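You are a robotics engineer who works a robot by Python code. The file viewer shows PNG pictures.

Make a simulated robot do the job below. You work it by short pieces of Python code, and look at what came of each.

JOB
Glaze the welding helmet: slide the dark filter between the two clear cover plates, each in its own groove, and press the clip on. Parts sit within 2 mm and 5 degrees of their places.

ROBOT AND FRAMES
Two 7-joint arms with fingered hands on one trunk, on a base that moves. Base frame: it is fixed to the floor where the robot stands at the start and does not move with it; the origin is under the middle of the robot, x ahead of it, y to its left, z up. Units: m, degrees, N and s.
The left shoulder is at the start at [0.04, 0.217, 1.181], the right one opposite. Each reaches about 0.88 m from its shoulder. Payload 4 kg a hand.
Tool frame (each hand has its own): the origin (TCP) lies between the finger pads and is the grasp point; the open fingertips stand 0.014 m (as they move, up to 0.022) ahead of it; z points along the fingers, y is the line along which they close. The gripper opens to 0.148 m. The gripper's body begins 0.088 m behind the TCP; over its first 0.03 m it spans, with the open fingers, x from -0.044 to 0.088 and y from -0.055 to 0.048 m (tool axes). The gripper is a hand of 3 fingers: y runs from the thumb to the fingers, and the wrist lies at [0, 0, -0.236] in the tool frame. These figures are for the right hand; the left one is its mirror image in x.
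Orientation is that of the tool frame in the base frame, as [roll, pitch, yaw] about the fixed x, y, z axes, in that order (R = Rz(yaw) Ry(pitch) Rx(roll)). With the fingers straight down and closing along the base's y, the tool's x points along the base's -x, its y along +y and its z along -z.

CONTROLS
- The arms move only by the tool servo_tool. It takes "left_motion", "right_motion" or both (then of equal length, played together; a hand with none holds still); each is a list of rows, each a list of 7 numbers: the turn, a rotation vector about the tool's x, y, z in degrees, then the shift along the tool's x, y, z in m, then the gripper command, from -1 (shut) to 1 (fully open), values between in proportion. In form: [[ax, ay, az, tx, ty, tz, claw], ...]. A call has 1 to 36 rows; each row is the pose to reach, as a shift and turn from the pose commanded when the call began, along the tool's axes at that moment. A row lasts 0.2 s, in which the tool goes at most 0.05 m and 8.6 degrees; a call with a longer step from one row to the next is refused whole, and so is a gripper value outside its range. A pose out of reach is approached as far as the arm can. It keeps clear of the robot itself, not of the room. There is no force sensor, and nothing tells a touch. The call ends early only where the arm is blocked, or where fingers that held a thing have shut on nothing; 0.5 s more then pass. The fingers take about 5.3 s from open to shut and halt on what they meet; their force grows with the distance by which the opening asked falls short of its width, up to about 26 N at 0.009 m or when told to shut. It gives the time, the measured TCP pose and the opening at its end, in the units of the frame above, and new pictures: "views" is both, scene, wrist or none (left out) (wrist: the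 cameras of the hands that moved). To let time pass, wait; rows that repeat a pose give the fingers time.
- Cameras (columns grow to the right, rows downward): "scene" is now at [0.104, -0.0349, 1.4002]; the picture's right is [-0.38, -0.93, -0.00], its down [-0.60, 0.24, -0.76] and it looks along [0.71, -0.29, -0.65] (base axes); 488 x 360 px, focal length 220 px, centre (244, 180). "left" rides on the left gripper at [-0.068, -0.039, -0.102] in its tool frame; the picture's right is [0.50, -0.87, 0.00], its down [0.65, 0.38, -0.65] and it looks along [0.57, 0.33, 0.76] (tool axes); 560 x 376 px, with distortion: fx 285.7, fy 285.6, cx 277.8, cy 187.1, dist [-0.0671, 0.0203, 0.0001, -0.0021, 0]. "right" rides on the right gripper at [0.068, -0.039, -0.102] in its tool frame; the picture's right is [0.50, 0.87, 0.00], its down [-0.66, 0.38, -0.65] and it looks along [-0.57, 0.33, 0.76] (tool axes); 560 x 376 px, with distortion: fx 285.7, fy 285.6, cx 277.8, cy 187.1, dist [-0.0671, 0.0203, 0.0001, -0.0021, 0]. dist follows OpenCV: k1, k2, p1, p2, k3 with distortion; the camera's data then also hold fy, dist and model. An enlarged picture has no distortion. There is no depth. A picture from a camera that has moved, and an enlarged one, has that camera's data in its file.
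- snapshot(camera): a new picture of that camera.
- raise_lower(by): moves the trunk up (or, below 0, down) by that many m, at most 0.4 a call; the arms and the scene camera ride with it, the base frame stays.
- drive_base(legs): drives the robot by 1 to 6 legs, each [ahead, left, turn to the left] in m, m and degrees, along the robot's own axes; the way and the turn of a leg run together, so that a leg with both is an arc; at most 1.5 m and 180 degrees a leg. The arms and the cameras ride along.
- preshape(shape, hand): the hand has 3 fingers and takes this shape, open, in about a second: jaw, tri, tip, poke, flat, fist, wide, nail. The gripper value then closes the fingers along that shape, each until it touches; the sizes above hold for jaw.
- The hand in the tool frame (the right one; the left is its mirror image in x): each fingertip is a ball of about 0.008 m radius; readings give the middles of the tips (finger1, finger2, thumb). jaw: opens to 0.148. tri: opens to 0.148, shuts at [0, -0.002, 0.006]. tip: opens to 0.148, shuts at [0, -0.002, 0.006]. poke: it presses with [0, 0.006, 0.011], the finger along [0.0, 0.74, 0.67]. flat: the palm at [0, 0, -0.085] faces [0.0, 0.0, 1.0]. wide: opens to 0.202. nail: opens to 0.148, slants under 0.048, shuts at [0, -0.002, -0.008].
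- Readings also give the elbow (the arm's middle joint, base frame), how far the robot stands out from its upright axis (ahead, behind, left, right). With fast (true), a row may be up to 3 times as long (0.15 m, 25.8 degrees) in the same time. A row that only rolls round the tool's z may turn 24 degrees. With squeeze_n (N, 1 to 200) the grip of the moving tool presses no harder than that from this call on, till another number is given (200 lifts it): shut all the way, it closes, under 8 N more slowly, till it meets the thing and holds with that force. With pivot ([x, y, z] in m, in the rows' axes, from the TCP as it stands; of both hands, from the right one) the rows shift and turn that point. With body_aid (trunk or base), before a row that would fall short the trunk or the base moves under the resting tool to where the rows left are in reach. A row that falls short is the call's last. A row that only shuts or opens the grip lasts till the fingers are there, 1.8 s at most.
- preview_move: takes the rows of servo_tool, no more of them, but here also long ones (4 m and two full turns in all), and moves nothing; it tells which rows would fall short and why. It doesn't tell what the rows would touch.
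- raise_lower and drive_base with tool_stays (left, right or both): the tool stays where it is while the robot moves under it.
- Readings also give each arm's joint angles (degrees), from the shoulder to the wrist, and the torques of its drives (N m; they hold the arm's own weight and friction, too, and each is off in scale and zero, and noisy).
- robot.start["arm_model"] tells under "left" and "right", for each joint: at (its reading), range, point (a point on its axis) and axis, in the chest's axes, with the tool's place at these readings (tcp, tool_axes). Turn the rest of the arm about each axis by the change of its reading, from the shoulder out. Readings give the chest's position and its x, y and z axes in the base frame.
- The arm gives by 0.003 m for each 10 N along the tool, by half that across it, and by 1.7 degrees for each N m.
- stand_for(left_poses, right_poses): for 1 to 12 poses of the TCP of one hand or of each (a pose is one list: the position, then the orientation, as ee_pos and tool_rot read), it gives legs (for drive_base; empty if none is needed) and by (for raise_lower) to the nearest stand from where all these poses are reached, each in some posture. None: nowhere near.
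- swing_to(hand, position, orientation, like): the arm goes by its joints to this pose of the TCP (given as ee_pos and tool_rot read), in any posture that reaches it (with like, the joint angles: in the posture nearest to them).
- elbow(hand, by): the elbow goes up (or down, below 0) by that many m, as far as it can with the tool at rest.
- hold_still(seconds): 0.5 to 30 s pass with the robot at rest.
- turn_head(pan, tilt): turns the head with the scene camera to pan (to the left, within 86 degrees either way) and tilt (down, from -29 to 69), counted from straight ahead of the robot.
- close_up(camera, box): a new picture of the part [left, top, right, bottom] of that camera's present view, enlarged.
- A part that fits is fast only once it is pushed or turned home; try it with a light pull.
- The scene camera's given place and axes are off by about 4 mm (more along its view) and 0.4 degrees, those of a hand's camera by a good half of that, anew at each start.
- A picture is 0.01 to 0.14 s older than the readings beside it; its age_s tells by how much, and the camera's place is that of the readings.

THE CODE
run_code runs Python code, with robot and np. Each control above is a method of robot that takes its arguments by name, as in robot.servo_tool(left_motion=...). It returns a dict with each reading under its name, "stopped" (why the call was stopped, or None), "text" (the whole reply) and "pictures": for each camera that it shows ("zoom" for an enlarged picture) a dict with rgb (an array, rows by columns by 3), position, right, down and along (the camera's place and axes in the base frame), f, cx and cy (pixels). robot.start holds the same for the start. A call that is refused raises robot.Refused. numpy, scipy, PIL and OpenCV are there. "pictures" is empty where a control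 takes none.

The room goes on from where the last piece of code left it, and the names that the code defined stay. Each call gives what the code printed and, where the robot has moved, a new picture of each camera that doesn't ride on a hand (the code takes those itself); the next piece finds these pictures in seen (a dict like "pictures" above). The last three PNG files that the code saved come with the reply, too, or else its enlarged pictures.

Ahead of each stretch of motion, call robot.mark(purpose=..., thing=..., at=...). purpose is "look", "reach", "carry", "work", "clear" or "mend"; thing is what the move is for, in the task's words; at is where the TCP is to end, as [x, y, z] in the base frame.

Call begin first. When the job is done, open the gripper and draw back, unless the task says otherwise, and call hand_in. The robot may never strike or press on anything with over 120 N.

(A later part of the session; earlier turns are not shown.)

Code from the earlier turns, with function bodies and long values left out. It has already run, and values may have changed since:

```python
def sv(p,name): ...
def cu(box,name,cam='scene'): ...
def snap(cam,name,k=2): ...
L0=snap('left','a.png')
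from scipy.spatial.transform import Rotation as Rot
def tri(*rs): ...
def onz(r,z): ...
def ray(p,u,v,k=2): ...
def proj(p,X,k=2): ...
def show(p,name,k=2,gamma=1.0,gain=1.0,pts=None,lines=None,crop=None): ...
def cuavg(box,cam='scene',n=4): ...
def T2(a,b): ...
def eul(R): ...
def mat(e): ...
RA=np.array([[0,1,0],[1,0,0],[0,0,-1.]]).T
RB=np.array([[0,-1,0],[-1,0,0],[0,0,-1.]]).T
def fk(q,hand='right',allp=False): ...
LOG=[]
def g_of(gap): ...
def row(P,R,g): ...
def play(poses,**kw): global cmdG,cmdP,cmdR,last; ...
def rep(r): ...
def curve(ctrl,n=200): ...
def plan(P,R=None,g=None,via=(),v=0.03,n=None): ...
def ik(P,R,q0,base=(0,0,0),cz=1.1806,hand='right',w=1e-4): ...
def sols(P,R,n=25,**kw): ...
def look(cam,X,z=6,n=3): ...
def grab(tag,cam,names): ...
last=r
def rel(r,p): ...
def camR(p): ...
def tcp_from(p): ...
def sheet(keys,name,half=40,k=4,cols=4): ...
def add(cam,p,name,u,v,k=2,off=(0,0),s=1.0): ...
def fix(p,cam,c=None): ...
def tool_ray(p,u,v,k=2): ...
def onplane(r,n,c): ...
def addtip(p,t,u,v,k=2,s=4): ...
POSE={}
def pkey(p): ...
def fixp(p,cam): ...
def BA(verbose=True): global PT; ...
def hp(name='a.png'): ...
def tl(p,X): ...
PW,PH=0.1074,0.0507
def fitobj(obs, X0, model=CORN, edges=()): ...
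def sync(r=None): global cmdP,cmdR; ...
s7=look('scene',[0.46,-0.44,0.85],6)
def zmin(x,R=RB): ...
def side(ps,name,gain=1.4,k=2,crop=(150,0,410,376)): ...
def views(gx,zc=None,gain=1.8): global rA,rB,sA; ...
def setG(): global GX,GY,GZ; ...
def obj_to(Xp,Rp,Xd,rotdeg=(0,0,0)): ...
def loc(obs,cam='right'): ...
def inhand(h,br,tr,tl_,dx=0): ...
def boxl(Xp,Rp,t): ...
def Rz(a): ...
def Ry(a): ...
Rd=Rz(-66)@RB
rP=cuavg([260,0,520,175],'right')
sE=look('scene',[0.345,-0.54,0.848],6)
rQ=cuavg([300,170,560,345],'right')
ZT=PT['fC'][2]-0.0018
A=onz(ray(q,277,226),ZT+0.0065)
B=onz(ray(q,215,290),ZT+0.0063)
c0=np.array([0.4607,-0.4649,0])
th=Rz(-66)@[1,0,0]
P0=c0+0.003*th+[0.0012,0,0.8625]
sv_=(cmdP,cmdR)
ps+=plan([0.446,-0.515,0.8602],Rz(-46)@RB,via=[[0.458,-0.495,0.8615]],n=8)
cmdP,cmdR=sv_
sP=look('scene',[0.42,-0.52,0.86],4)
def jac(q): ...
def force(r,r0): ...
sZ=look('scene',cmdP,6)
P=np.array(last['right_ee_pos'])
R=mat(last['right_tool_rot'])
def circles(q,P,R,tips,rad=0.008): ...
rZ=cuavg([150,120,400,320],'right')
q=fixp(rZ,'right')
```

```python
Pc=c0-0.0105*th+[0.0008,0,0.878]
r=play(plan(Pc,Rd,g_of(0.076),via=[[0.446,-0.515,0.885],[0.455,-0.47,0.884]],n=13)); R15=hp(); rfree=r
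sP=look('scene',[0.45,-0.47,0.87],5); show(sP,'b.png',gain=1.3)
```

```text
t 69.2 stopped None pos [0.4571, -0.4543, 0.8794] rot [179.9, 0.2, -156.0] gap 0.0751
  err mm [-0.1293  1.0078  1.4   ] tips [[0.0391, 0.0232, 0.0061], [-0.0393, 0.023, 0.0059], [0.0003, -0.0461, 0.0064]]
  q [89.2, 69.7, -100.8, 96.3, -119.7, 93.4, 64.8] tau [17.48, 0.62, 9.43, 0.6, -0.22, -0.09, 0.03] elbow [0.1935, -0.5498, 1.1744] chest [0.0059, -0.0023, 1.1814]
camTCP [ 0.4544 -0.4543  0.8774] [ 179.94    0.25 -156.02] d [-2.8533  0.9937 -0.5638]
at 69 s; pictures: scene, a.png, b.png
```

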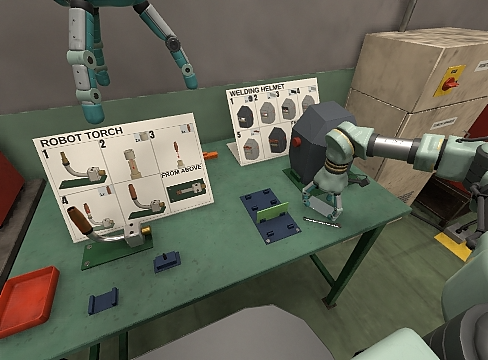

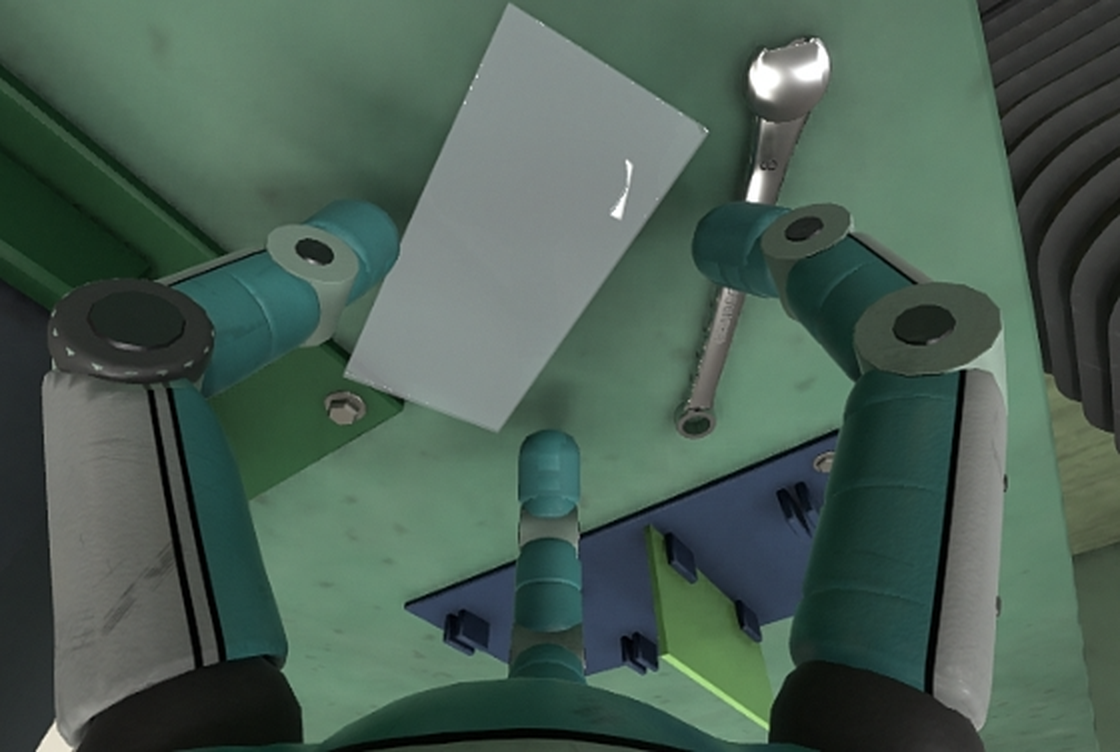

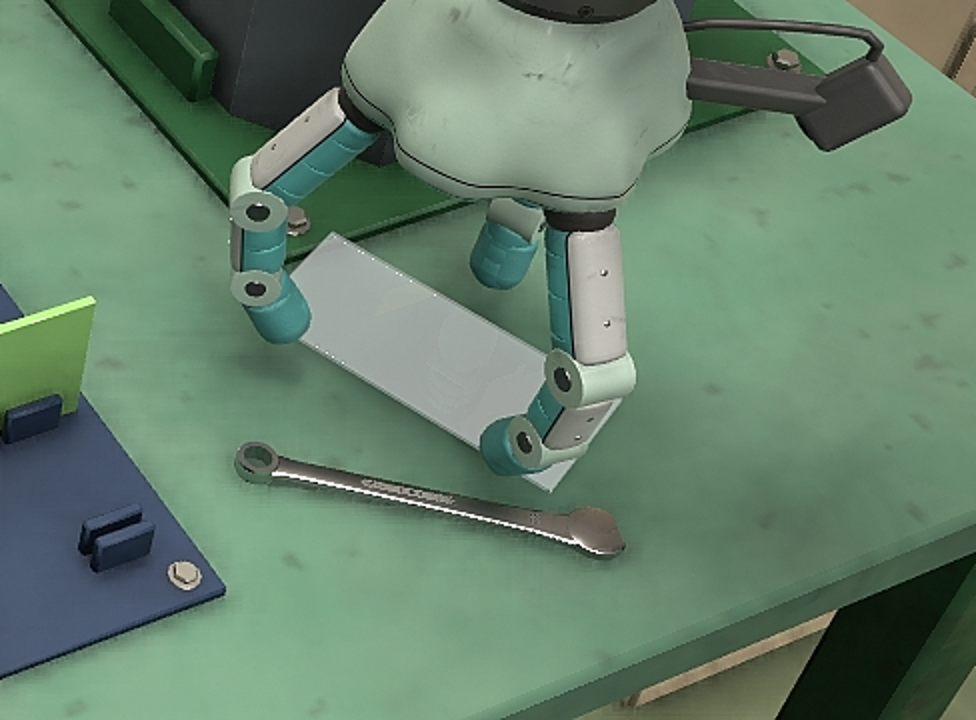

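```python
def fitflat(obs,X0,yaw):
    # flat plate: local x = width (thumb side +), y = length, top face z=0
    M={'A':[PH/2,PW/2,0],'B':[-PH/2,PW/2,0],'C':[-PH/2,-PW/2,0],'D':[PH/2,-PW/2,0]}
    M={k:Rz(yaw)@v for k,v in M.items()}
    X,R=fitobj([o for o in obs if len(o)==5],X0,model=M,edges=[o for o in obs if len(o)==6]); return X,R@Rz(yaw)
loc([(R15,'hbolt',342,411),(R15,'wrench',696,424),(R15,'gTR',665,655),(R15,'fC',708,131),(R15,'fD',509,3)])
X,Rf=fitflat([(R15,'right','D',509,3),(R15,'right','C',708,131),(R15,'right','B',499,432),(R15,'right','A',343,376),(sP,'scene','A',333,232),(sP,'scene','C',551,490)],[.46,-.465,.852],-66)
def tcp2(p):
    P,R=tcp_from(p); d=POSE.get(pkey(p),np.zeros(6)); return P+camR(p)@d[:3]*1e-3,R
P,R=tcp2(R15); print('tcp',P,'plate in tool',R.T@(X-P),'table in tool',P[2]-ZT)
for t,h,s in zip(last['right_fingertips'],[(733,246),(549,460),(358,241)],[(511,446),(282,314),(501,260)]):
    print(tri(ray(fixp(R15,'right'),*h),ray(fixp(sP,'scene'),*s)),P+R@t,Rf.T@(P+R@t-X))
```

```text
pose corr [ 0.7076  0.827  -0.8173  0.059   0.0337 -0.1743] res 2.7832237889520437
obj [ 0.4606 -0.4644  0.8527] rot deg [-0.1554 -3.2441  0.5116] sd [0.0747 0.0697 0.1594] [0.2687 0.1467 0.0604] res [1.5 2.1 1.  1.  4.7 1.8] []
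tcp [ 0.4539 -0.4538  0.8786] plate in tool [-0.0018 -0.0124  0.0259] table in tool 0.03039261042000918
(array([ 0.4083, -0.4473,  0.8707]), [0.0004, 0.0004]) [ 0.4087 -0.4485  0.8723] [-0.0354 -0.0396  0.0226]
(array([ 0.4816, -0.4145,  0.8717]), [0.0003, 0.0003]) [ 0.4804 -0.4168  0.8729] [-0.0346  0.0387  0.0192]
(array([ 0.4727, -0.4957,  0.8727]), [0.0001, 0.0001]) [ 0.4723 -0.4961  0.8721] [ 0.0342 -0.0015  0.0187]
at 69 s; pictures: none, as the robot has not moved
```

```python
rho=0.07; h0_=-65.5; cc=np.array([0.4606,-0.4644,0])-rho*(Rz(h0_)@[0,1,0])
dcmd=np.array([0.0022,-0.001,0])
def arcpose(h,z,g,extra=0):
    c=cc+Rz(h)@[extra,rho,0]
    return (c+Rz(h)@[-0.0108,-0.006,0]+dcmd+[0,0,z],Rz(h)@RB,g)
g2=g_of(0.071)
seq=[arcpose(h,0.864,g2) for h in (h0_,-90,-120,-150,-180)]+[arcpose(-180,0.864,g2,0.048)]
print([np.round(p[0],3) for p in seq]); print(robot.preview_move(right_motion=[row(*p) for p in seq])['text'])
q=np.array(last['right_joint angles'])
for p in seq:
    q,e,el=ik(p[0],p[1],q); print(np.round(q),round(e,3),el)
r=play(plan(*arcpose(h0_,0.8645,g2),n=5)); print(force(r,rfree)); R16=hp()
sP=look('scene',[0.45,-0.47,0.87],5); show(sP,'b.png',gain=1.3)
```

```text
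[array([ 0.453, -0.458,  0.864]), array([ 0.463, -0.484,  0.864]), array([ 0.46 , -0.517,  0.864]), array([ 0.44 , -0.544,  0.864]), array([ 0.41 , -0.558,  0.864]), array([ 0.362, -0.558,  0.864])]
every row is in reach
right fingertips at the last pose, as now bent (base frame): [[0.384, -0.519, 0.859], [0.384, -0.597, 0.858], [0.315, -0.558, 0.859]]
[  87.   70. -101.   96. -119.   91.   65.] 0.0 [ 0.1898 -0.5471  1.1697]
[  86.   69.  -99.   90. -119.   92.   83.] 0.0 [ 0.1912 -0.5464  1.1665]
[  84.   71.  -97.   85. -118.   93.  107.] 0.0 [ 0.1816 -0.5505  1.1638]
[  82.   75.  -95.   85. -119.   93.  132.] 0.0 [ 0.16   -0.559   1.1631]
[  80.   80.  -93.   89. -119.   92.  162.] 0.0 [ 0.1296 -0.5686  1.165 ]
[  79.   87.  -94.   98. -119.   91.  164.] 0.0 [ 0.0839 -0.5778  1.1718]
t 70.7 stopped None pos [0.452, -0.457, 0.8647] rot [179.9, 0.2, -155.5] gap 0.0706
  err mm [-0.8615  1.0606  0.2   ] tips [[0.0375, 0.0223, 0.0065], [-0.0374, 0.0215, 0.0055], [0.0001, -0.0439, 0.0069]]
  q [87.3, 70.1, -100.8, 96.2, -119.6, 91.3, 64.9] tau [17.12, 0.09, 8.95, 0.18, 0.06, 0.02, -0.05] elbow [0.1912, -0.5504, 1.1676] chest [0.0059, -0.0023, 1.1814]
(array([ 0.4696, -0.5123,  1.0368]), array([ 0.2103, -0.4144, -0.0811, -0.6302,  0.1258,  0.0111, -0.08  ]))
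camTCP [ 0.4507 -0.4574  0.8646] [ 179.85    0.2  -155.53] d [-2.1768  0.6451  0.1361]
at 71 s; pictures: scene, a.png, b.png
```

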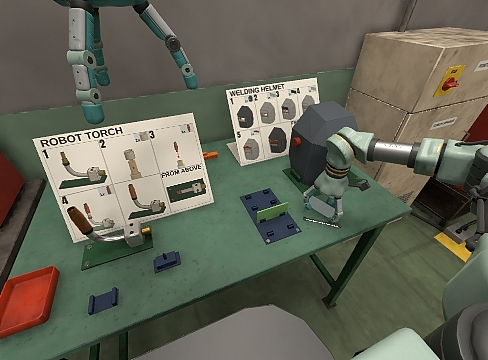

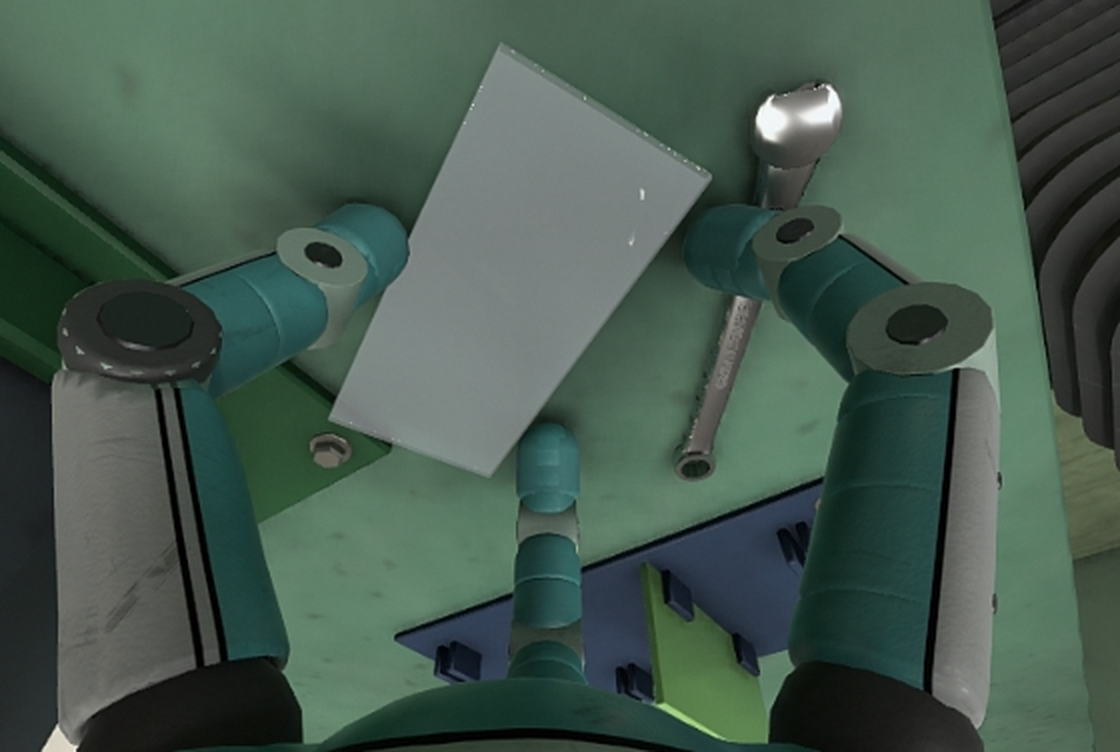

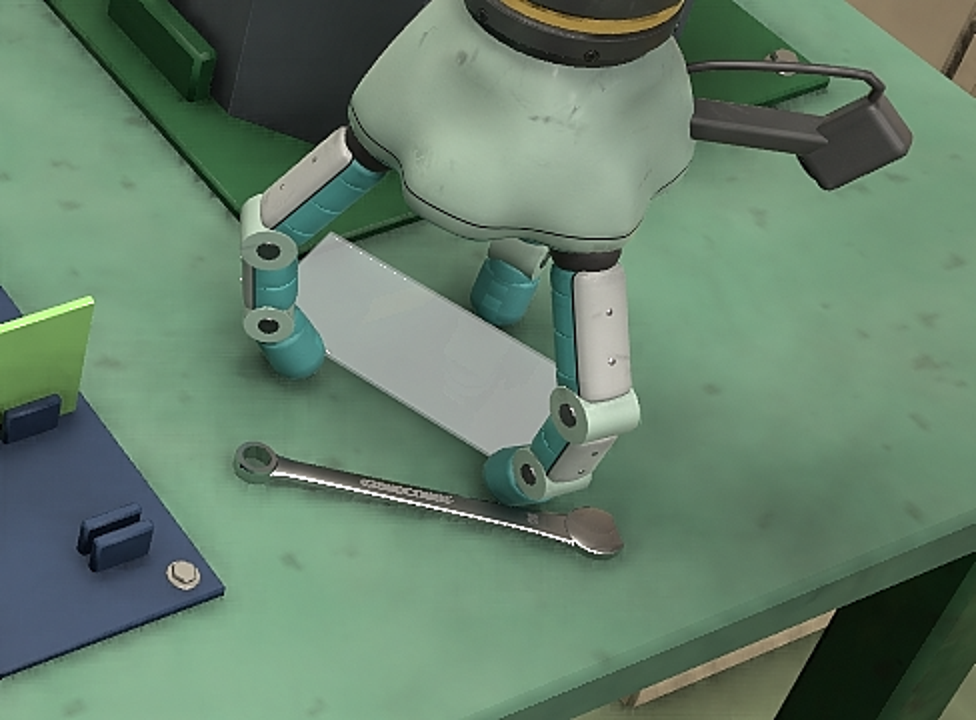

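```python
r0_=last
r=play(plan(*arcpose(h0_,0.8628,g2),n=2)); print(force(r,r0_))
```

```text
t 71.4 stopped None pos [0.452, -0.4565, 0.8644] rot [179.8, 0.1, -155.3] gap 0.0711
  err mm [-0.8615  1.5606  1.6   ] tips [[0.0375, 0.0223, 0.0065], [-0.0374, 0.0215, 0.0055], [0.0001, -0.0439, 0.0069]]
  q [87.2, 69.9, -100.8, 96.0, -119.5, 91.3, 64.8] tau [15.53, 0.11, 8.02, 0.08, -0.13, -0.21, -0.03] elbow [0.193, -0.5486, 1.1711] chest [0.0055, -0.002, 1.1814]
(array([-1.1063,  0.2955,  4.2946]), array([-0.1754,  0.2089,  0.0795,  0.1315, -0.0194, -0.0097,  0.02  ]))
at 71 s; pictures: scene
```

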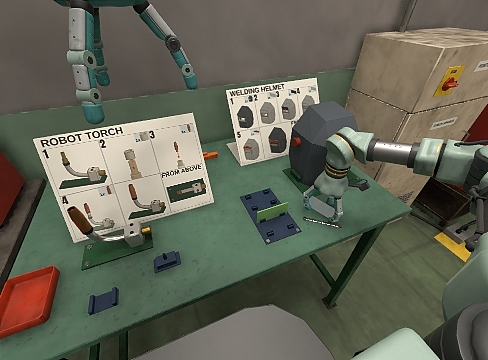

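```python
def ease(n): u=np.arange(1,n+1)/n; return u*u*(3-2*u)
r=play([arcpose(h0_+(-115-h0_)*f,0.8633,g2) for f in ease(12)]); print(force(r,r0_)); R17=hp()
sP=look('scene',[0.44,-0.52,0.87],4); show(sP,'b.png',gain=1.3)
```

```text
t 74.2 stopped None pos [0.4608, -0.5119, 0.865] rot [179.9, 0.0, 155.1] gap 0.0712
  err mm [-0.8707 -0.212   1.7   ] tips [[0.0375, 0.0223, 0.0065], [-0.0378, 0.0209, 0.0059], [0.0001, -0.0439, 0.0069]]
  q [85.1, 70.9, -97.8, 85.9, -118.3, 92.4, 102.7] tau [16.53, 1.83, 8.49, 0.11, -0.28, -0.11, 0.05] elbow [0.1876, -0.5532, 1.1652] chest [0.0058, -0.0023, 1.1811]
(array([0.093 , 1.5518, 1.0749]), array([-0.1109,  1.0538,  0.029 ,  0.4276, -0.002 , -0.0821,  0.1001]))
camTCP [ 0.4585 -0.5101  0.8649] [179.8   -0.01 154.99] d [-3.1898  1.5912  1.6232]
at 74 s; pictures: scene, a.png, b.png
```

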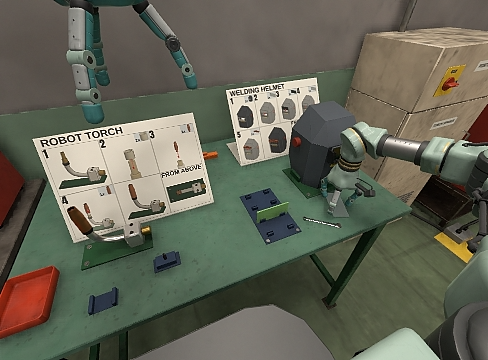

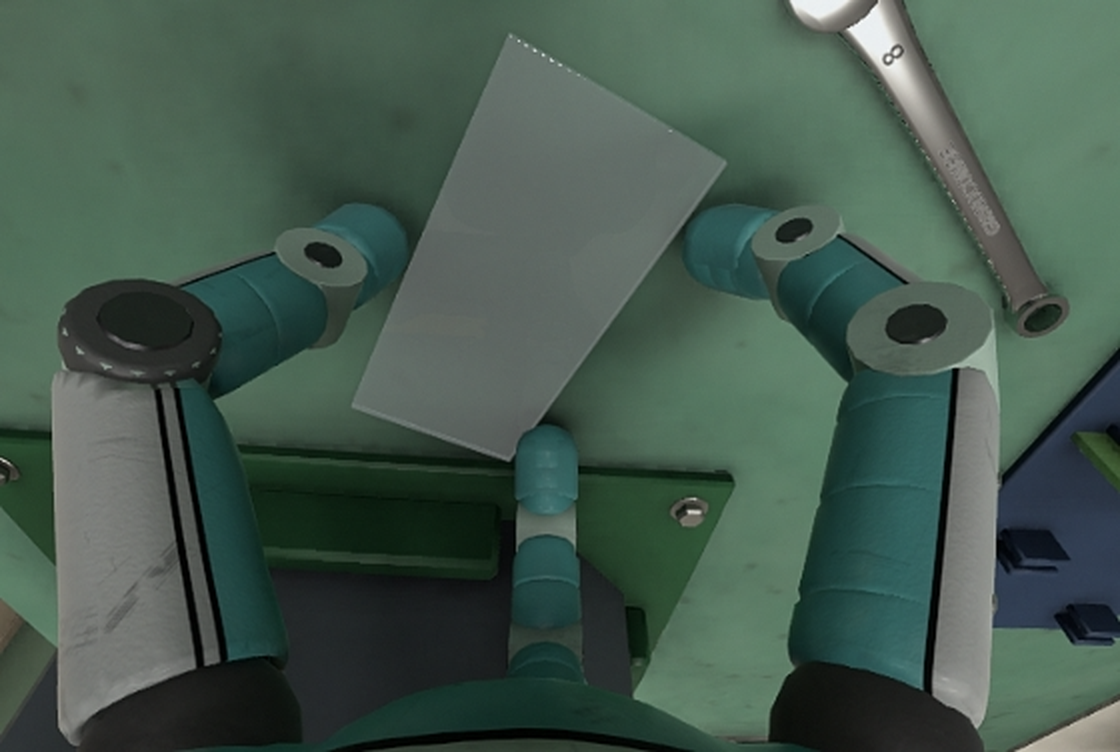

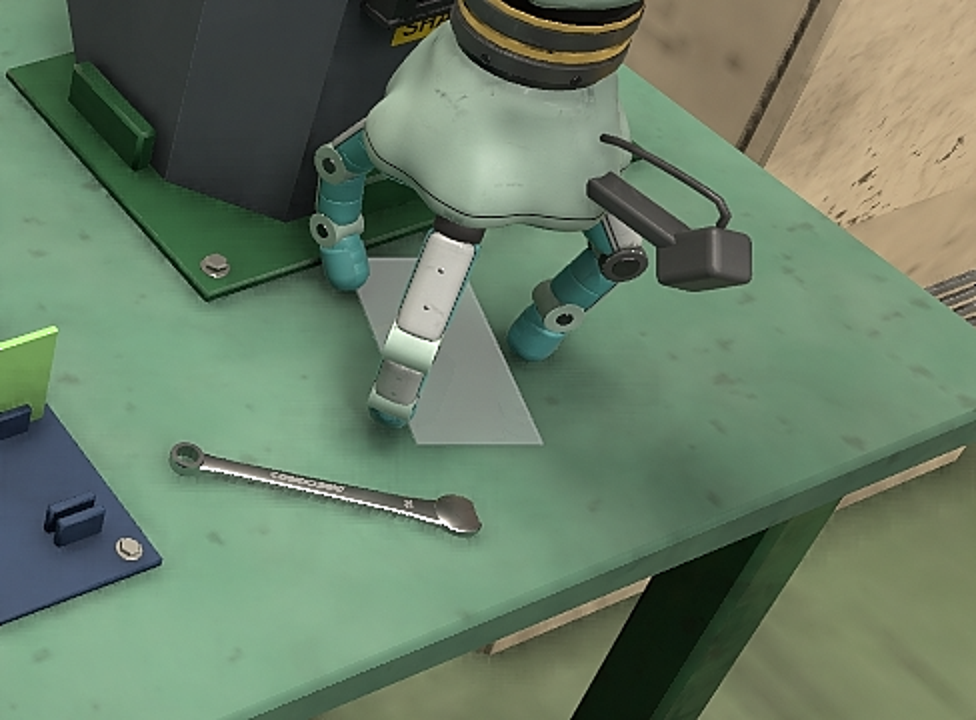

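```python
Ltot=np.radians(65)*rho+0.025
def along(s):
    a=min(s,np.radians(65)*rho); return arcpose(-115-np.degrees(a/rho),0.8631,g2,s-a)
r=play([along(Ltot*f) for f in ease(17)]); print(force(r,r0_)); R18=hp()
sP=look('scene',[0.37,-0.565,0.86],6); show(sP,'b.png',gain=1.4)
```

```text
t 78.2 stopped None pos [0.3858, -0.5593, 0.8643] rot [179.6, 0.0, 89.9] gap 0.0713
  err mm [ 0.8973 -0.8715  1.2   ] tips [[0.0375, 0.0223, 0.0065], [-0.0378, 0.0209, 0.0059], [0.0001, -0.0439, 0.0069]]
  q [77.4, 83.7, -90.3, 94.0, -119.7, 91.6, 163.5] tau [9.85, 4.03, 6.83, 0.25, 0.22, 0.55, -0.02] elbow [0.1075, -0.5745, 1.1627] chest [0.0054, -0.0022, 1.1811]
(array([4.1444, 0.8634, 6.7824]), array([-3.6477,  2.7171,  1.2223,  0.3018,  0.1717, -0.2493,  0.0302]))
camTCP [ 0.383  -0.5578  0.8644] [179.58   0.07  89.87] d [-1.9149  0.6096  1.2725]
at 78 s; pictures: scene, a.png, b.png
```

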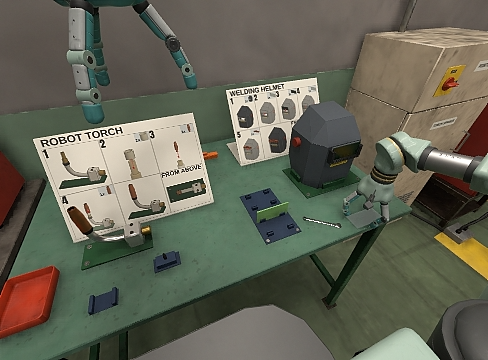

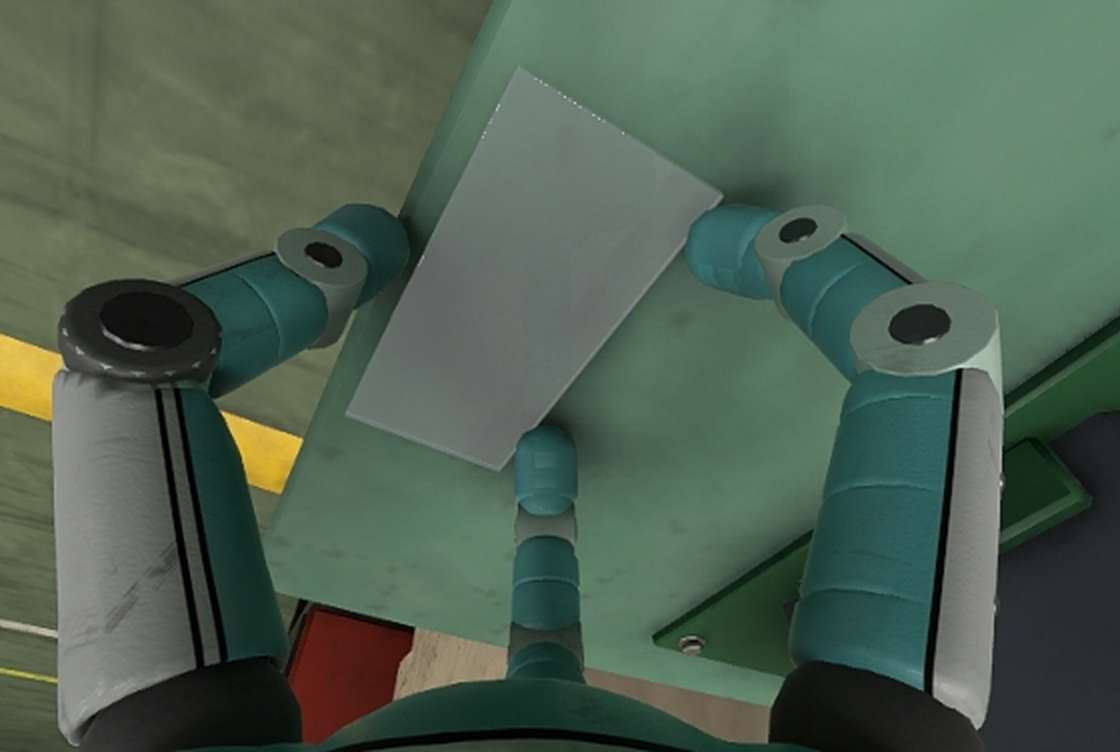

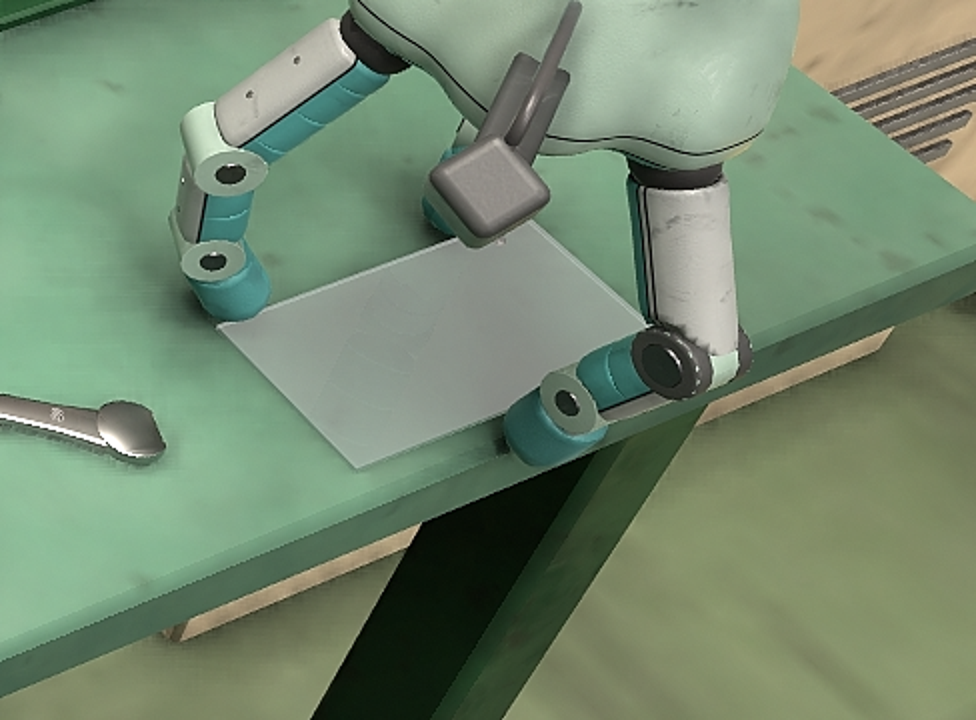

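```python
rE=cuavg([120,0,380,245],'right'); show(rE,'a.png',gain=1.7)
q=fixp(R18,'right')
for n,uv in {'D':(519,67),'C':(724,195),'B':(500,472),'A':(345,415)}.items(): print(n,onz(ray(q,*uv),ZT+0.0018))
q=fixp(sP,'scene')
for n,uv in {'D':(357,467),'C':(216,325)}.items(): print('scene',n,onz(ray(q,*uv),ZT+0.0018))
```

```text
D [ 0.3516 -0.5128  0.85  ]
C [ 0.4018 -0.513   0.85  ]
B [ 0.4011 -0.6205  0.85  ]
A [ 0.3503 -0.6196  0.85  ]
scene D [ 0.351 -0.51   0.85 ]
scene C [ 0.4015 -0.5101  0.85  ]
at 78 s; pictures: a.png
```

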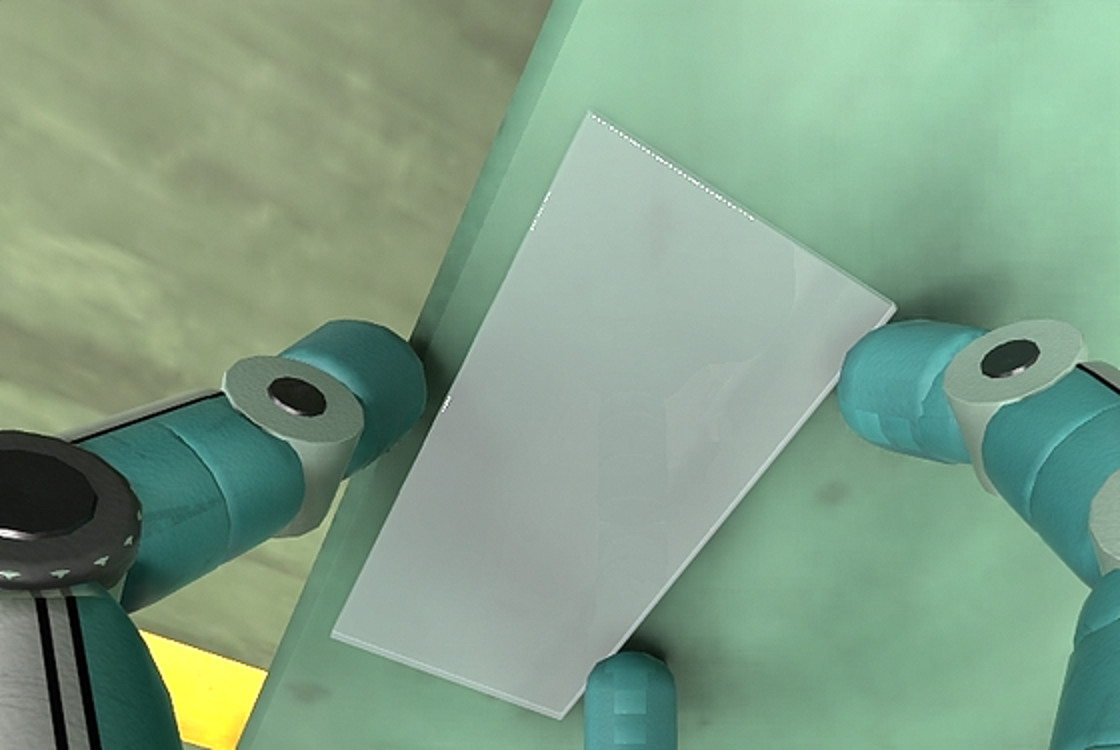

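```python
q=fixp(rE,'right')
fe=[onz(ray(q,*uv),ZT) for uv in [(582,0),(500,178),(437,322)]]; print(fe,[onz(ray(q,*uv),ZT-0.0033) for uv in [(551,0),(412,335),(240,745)]])
cs=[onz(ray(q,*uv),ZT+0.0018) for uv in [(591,113),(897,308),(562,720),(330,636)]]; cen=np.mean(cs,0); print(cen)
d=cen[0]-(fe[2][0]+0.004); print(d); assert 0.024<d<0.029
r=play(plan(cmdP+[-d,0,0],n=8)); R18=hp()
sP=look('scene',[0.35,-0.565,0.86],6); show(sP,'b.png',gain=1.4)
rE=cuavg([120,0,380,245],'right'); show(rE,'a.png',gain=1.7)
```

```text
[array([ 0.3454, -0.5031,  0.8482]), array([ 0.345 , -0.526 ,  0.8482]), array([ 0.345 , -0.549 ,  0.8482])] [array([ 0.3422, -0.5054,  0.8449]), array([ 0.3424, -0.5546,  0.8449]), array([ 0.3426, -0.6705,  0.8449])]
[ 0.3761 -0.5664  0.85  ]
0.02711100722902976
t 80.4 stopped None pos [0.3556, -0.5585, 0.8648] rot [179.8, 0.1, 90.0] gap 0.0706
  err mm [-2.1917 -0.0715  1.7   ] tips [[0.0378, 0.0216, 0.0061], [-0.037, 0.0214, 0.0063], [0.0001, -0.0439, 0.0069]]
  q [76.3, 87.9, -90.2, 99.3, -119.9, 90.6, 165.0] tau [8.83, 4.49, 7.71, 0.64, 0.19, 0.23, 0.05] elbow [0.0787, -0.5795, 1.1699] chest [0.0047, -0.0024, 1.1816]
camTCP [ 0.3553 -0.5556  0.865 ] [179.73   0.09  89.98] d [-2.532   2.8559  1.8918]
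at 80 s; pictures: scene, b.png, a.png
```

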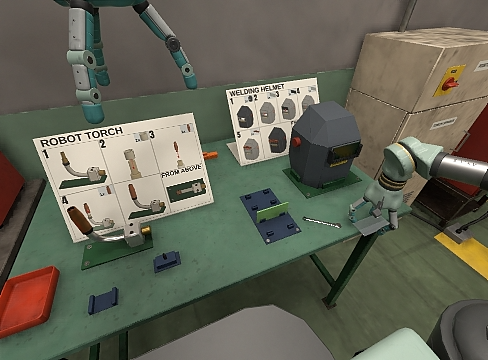

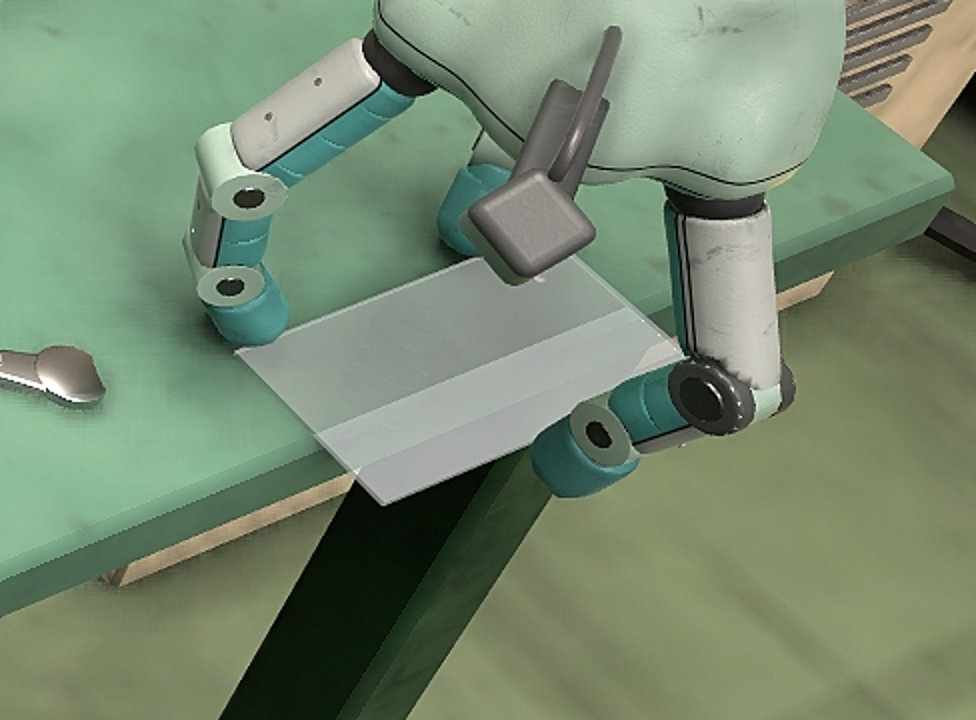

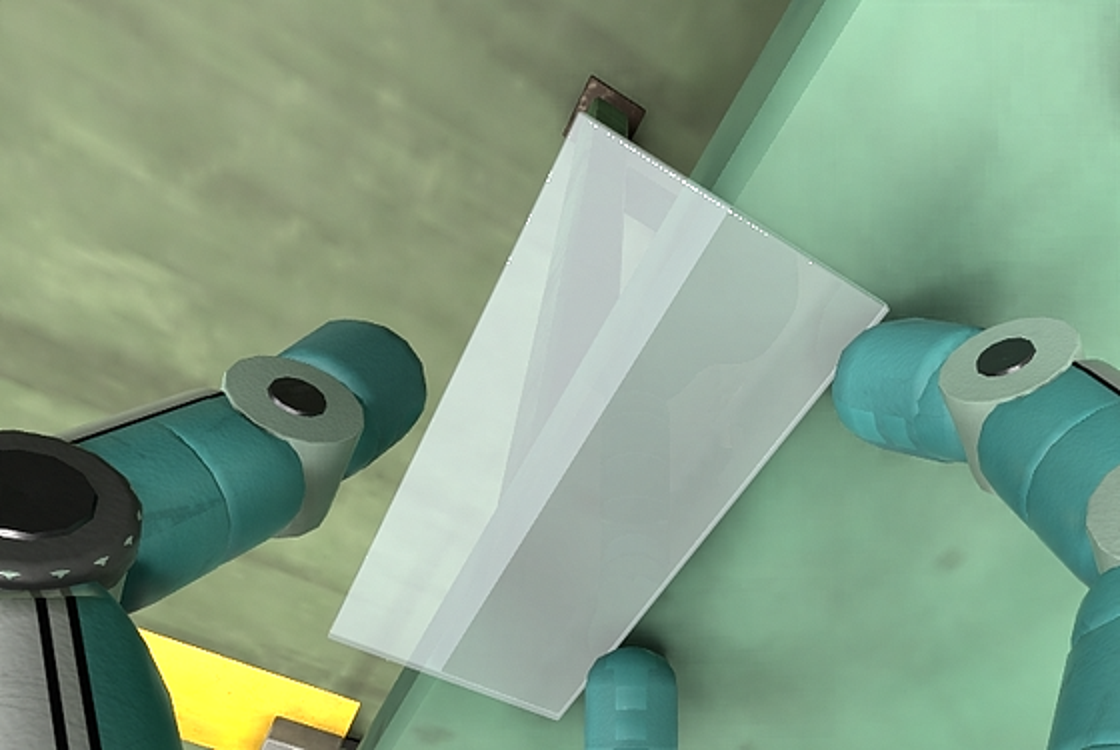

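```python
q=fixp(rE,'right')
fe=[onz(ray(q,*uv),ZT) for uv in [(860,0),(735,203),(441,672)]]; print(fe,[onz(ray(q,*uv),ZT-0.0033) for uv in [(791,0),(690,178),(403,668),(826,0),(712,190)]])
cs=[onz(ray(q,*uv),ZT+0.0018) for uv in [(582,113),(888,308),(558,720),(329,636)]]; cen=np.mean(cs,0); print(cs,cen)
q=fixp(sP,'scene'); print([onz(ray(q,*uv),ZT+0.0018) for uv in [(383,505),(234,351),(686,358)]], onz(ray(q,314,433),ZT))
RHA=Ry(-90)@RA; print(eul(RHA))
g3=g_of(0.036)
def pitchpath(n=26):
    X,s=curve([cmdP+[0,0,0.02],cmdP+[-0.01,0,0.05],[0.285,-0.565,0.91],[0.275,-0.565,0.853],[0.295,-0.565,0.853]])
    out=[]
    for f in ease(n):
        out.append((np.array([np.interp(f*s[-1],s,X[:,j]) for j in range(3)]),Ry(-90*min(1,f*1.08))@RA,g2+(g3-g2)*f))
    return out
seq=pitchpath()
print(robot.preview_move(right_motion=[row(*p) for p in seq])['text'])
qq=np.array(last['right_joint angles'])
for p in seq:
    qq,e,el=ik(p[0],p[1],qq); print(np.round(qq),round(e,3),el,np.round(p[0],3))
```

```text
[array([ 0.3459, -0.4846,  0.8482]), array([ 0.346 , -0.511 ,  0.8482]), array([ 0.3456, -0.6191,  0.8482])] [array([ 0.3395, -0.4888,  0.8449]), array([ 0.3397, -0.5121,  0.8449]), array([ 0.339 , -0.6256,  0.8449]), array([ 0.3431, -0.4867,  0.8449]), array([ 0.3431, -0.5119,  0.8449])]
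[array([ 0.3229, -0.5113,  0.85  ]), array([ 0.373 , -0.5116,  0.85  ]), array([ 0.3727, -0.6189,  0.85  ]), array([ 0.3223, -0.6182,  0.85  ])] [ 0.3477 -0.565   0.85  ]
[array([ 0.321 , -0.5086,  0.85  ]), array([ 0.372 , -0.5095,  0.85  ]), array([ 0.3251, -0.6154,  0.85  ])] [ 0.3449 -0.5107  0.8482]
[90.00000000000003, 0.0, 90.0]
every row is in reach
right fingertips at the last pose, as now bent (base frame): [[0.3, -0.526, 0.875], [0.3, -0.601, 0.874], [0.3, -0.564, 0.81]]
[  78.   89.  -89.  100. -121.   95.  163.] 0.0 [ 0.0743 -0.579   1.1752] [ 0.358 -0.558  0.884]
[  78.   90.  -89.  101. -120.   93.  164.] 0.0 [ 0.0687 -0.5796  1.1764] [ 0.357 -0.558  0.885]
[  78.   91.  -89.  102. -120.   91.  165.] 0.0 [ 0.0596 -0.5803  1.1783] [ 0.356 -0.558  0.888]
[  78.   93.  -89.  105. -119.   88.  167.] 0.0 [ 0.0473 -0.5809  1.1808] [ 0.354 -0.559  0.892]
[  79.   95.  -89.  107. -118.   83.  168.] 0.0 [ 0.0319 -0.5811  1.1837] [ 0.352 -0.559  0.896]
[  79.   98.  -90.  110. -117.   78.  170.] 0.0 [ 0.0135 -0.5804  1.1865] [ 0.348 -0.559  0.9  ]
[  82.  102.  -93.  113. -117.   73.  172.] 0.0 [-0.0078 -0.5784  1.1868] [ 0.344 -0.559  0.904]
[  92.  106. -102.  115. -119.   71.  172.] 0.0 [-0.0338 -0.5742  1.173 ] [ 0.338 -0.56   0.908]
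[  98.  110. -106.  118. -119.   66.  172.] 0.0 [-0.0604 -0.5675  1.1609] [ 0.331 -0.56   0.91 ]
[ 100.  115. -109.  120. -119.   60.  172.] 0.0 [-0.0869 -0.5584  1.1514] [ 0.323 -0.561  0.911]
[ 102.  119. -112.  121. -118.   54.  171.] 0.0 [-0.1129 -0.5466  1.1387] [ 0.315 -0.562  0.911]
[ 105.  124. -115.  122. -117.   48.  168.] 0.0 [-0.1373 -0.5321  1.1233] [ 0.307 -0.563  0.91 ]
[ 107.  129. -118.  122. -113.   41.  164.] 0.0 [-0.1588 -0.5155  1.1059] [ 0.299 -0.563  0.908]
[ 110.  133. -122.  121. -108.   35.  157.] 0.0 [-0.1762 -0.4976  1.0865] [ 0.292 -0.564  0.904]
[ 114.  138. -125.  119.  -99.   31.  145.] 0.0 [-0.1887 -0.4772  1.0605] [ 0.286 -0.565  0.898]
[ 121.  143. -127.  117.  -91.   32.  131.] 0.0 [-0.1946 -0.4516  1.0242] [ 0.283 -0.565  0.891]
[ 124.  147. -129.  114.  -79.   31.  116.] 0.0 [-0.1957 -0.4334  1.0012] [ 0.28  -0.565  0.883]
[ 124.  147. -133.  110.  -57.   27.   94.] 0.0 [-0.1969 -0.4322  1.0013] [ 0.279 -0.565  0.876]
[ 124.  147. -137.  107.  -37.   27.   73.] 0.0 [-0.1943 -0.431   0.9967] [ 0.279 -0.565  0.869]
[ 126.  147. -140.  103.  -24.   31.   56.] 0.0 [-0.189  -0.4299  0.9891] [ 0.28  -0.565  0.863]
[ 128.  147. -143.  100.  -16.   35.   45.] 0.0 [-0.1819 -0.429   0.98  ] [ 0.283 -0.565  0.858]
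[ 130.  147. -145.   98.  -13.   38.   40.] 0.0 [-0.1756 -0.4284  0.9729] [ 0.286 -0.565  0.855]
[ 130.  147. -145.   97.  -13.   37.   40.] 0.0 [-0.1728 -0.4293  0.9709] [ 0.29  -0.565  0.854]
[ 131.  147. -145.   97.  -13.   37.   40.] 0.0 [-0.1708 -0.4302  0.9698] [ 0.293 -0.565  0.853]
[ 131.  147. -145.   97.  -13.   37.   40.] 0.0 [-0.1696 -0.4307  0.9692] [ 0.294 -0.565  0.853]
[ 131.  146. -145.   97.  -13.   37.   40.] 0.0 [-0.1691 -0.4309  0.969 ] [ 0.295 -0.565  0.853]
at 80 s; pictures: scene
```

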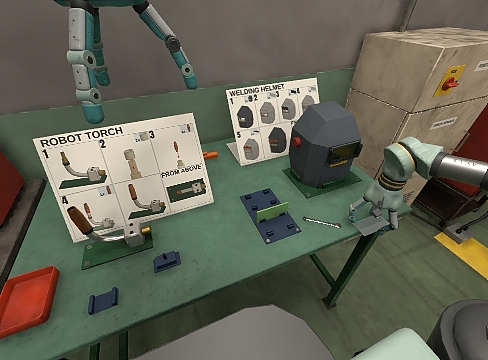

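```python
show(L0,'a.png',gain=1.5,lines=[[[-0.28,-0.55,z] for z in np.linspace(0,1.2,8)],[[-0.28,-0.35,z] for z in np.linspace(0,1.2,8)],[[0,-0.68,z] for z in np.linspace(0,1.2,8)]])
print(onz(ray(L0,1105,335),0),onz(ray(L0,1095,430),0))
```

```text
[-1.2754 -1.0733  0.    ] [-1.7891 -1.0732  0.    ]
at 80 s; pictures: a.png
```

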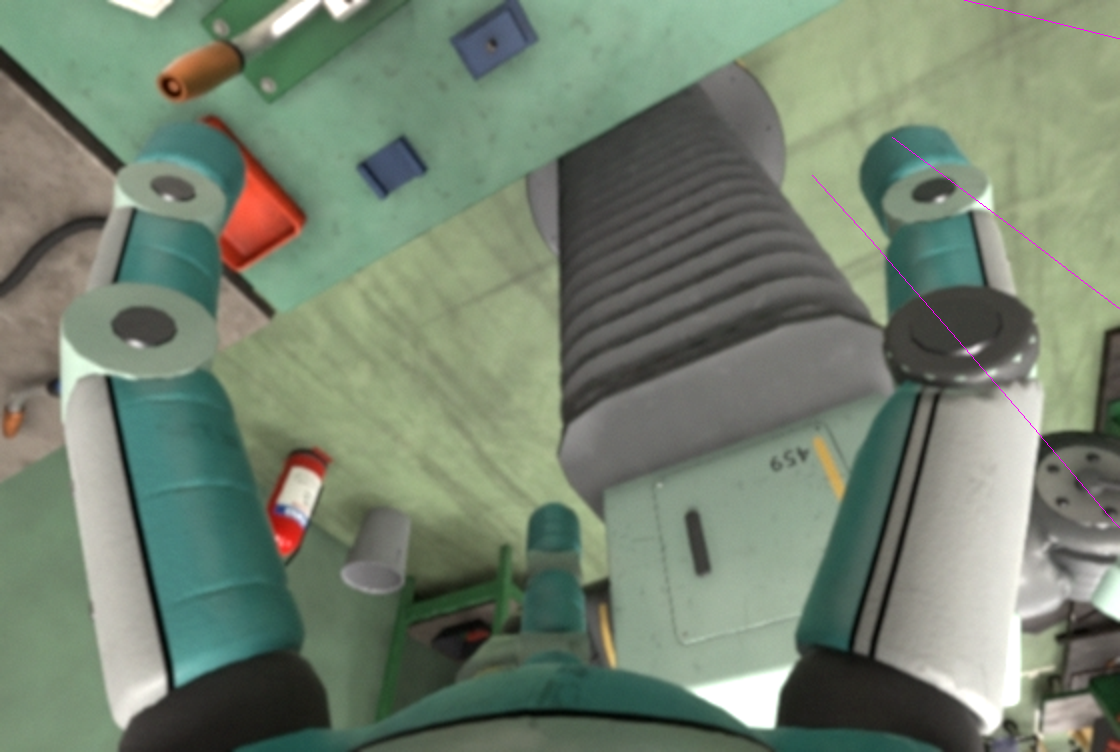

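```python
pre=[(cmdP+d,RA,g2) for d in ([0.0007,0,0.002],[0.0012,0,0.006],[0.001,0,0.013])]
seq=pre+pitchpath(26)
r=play(seq); R19=hp()
sP=look('scene',[0.31,-0.565,0.85],5); show(sP,'b.png',gain=1.4)
```

```text
t 86.3 stopped None pos [0.2928, -0.5639, 0.8539] rot [89.9, -0.2, 90.0] gap 0.0363
  err mm [-2.2  1.1  0.9] tips [[0.0223, 0.0132, 0.0059], [-0.0232, 0.0128, 0.0059], [-0.0001, -0.0258, 0.0062]]
  q [131.3, 146.3, -145.5, 97.1, -12.4, 36.9, 39.7] tau [-5.68, -8.65, 7.29, 3.9, 0.55, 0.69, 0.06] elbow [-0.164, -0.4353, 0.9702] chest [0.0029, -0.0025, 1.1815]
camTCP [ 0.2923 -0.5636  0.8539] [89.86 -0.16 89.92] d [-2.6935  1.444   0.8609]
at 86 s; pictures: scene, a.png, b.png
```

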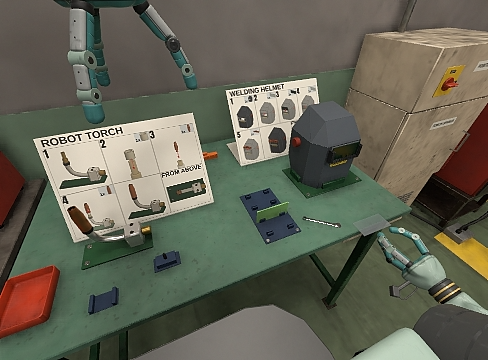

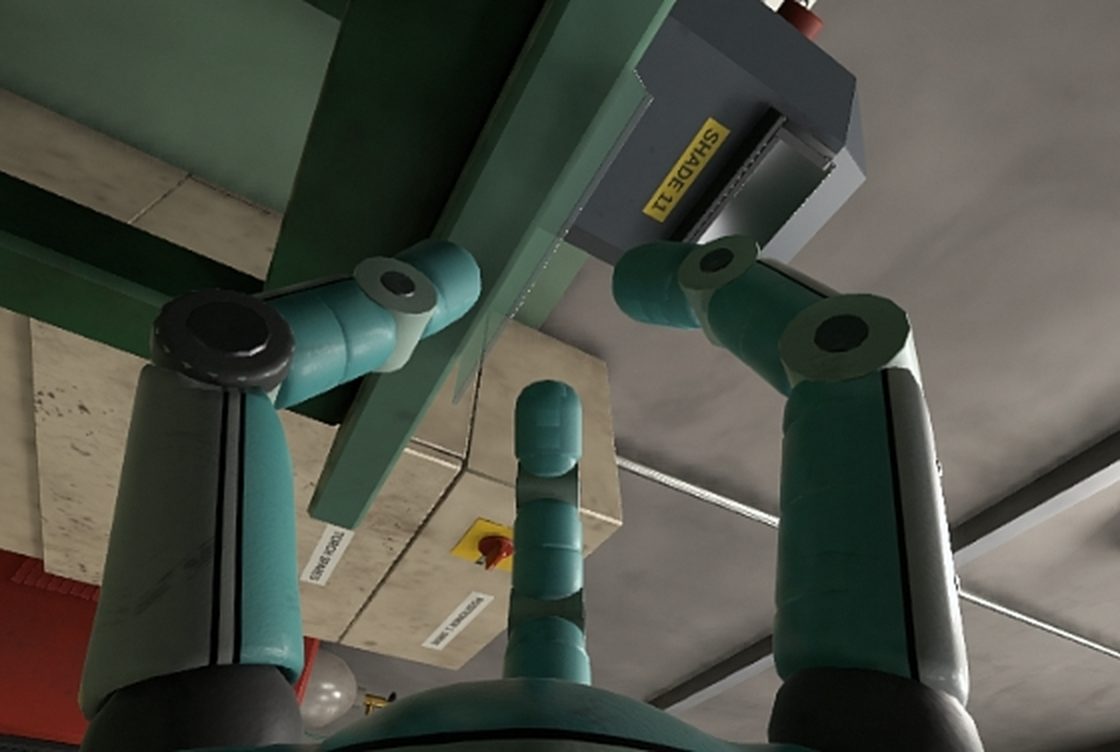

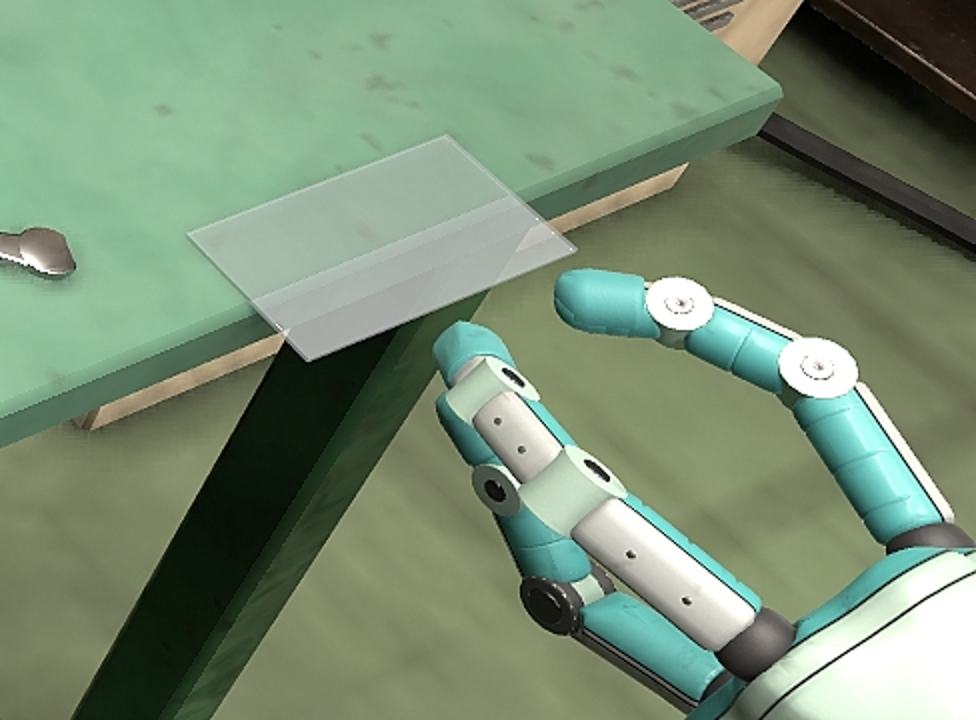

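```python
r9=look('right',[0.3226,-0.511,0.849],4); show(r9,'b.png',gain=2); r10=look('right',[0.3226,-0.618,0.849],4); show(r10,'c.png',gain=2)
```

```text
at 86 s; pictures: b.png, c.png
```

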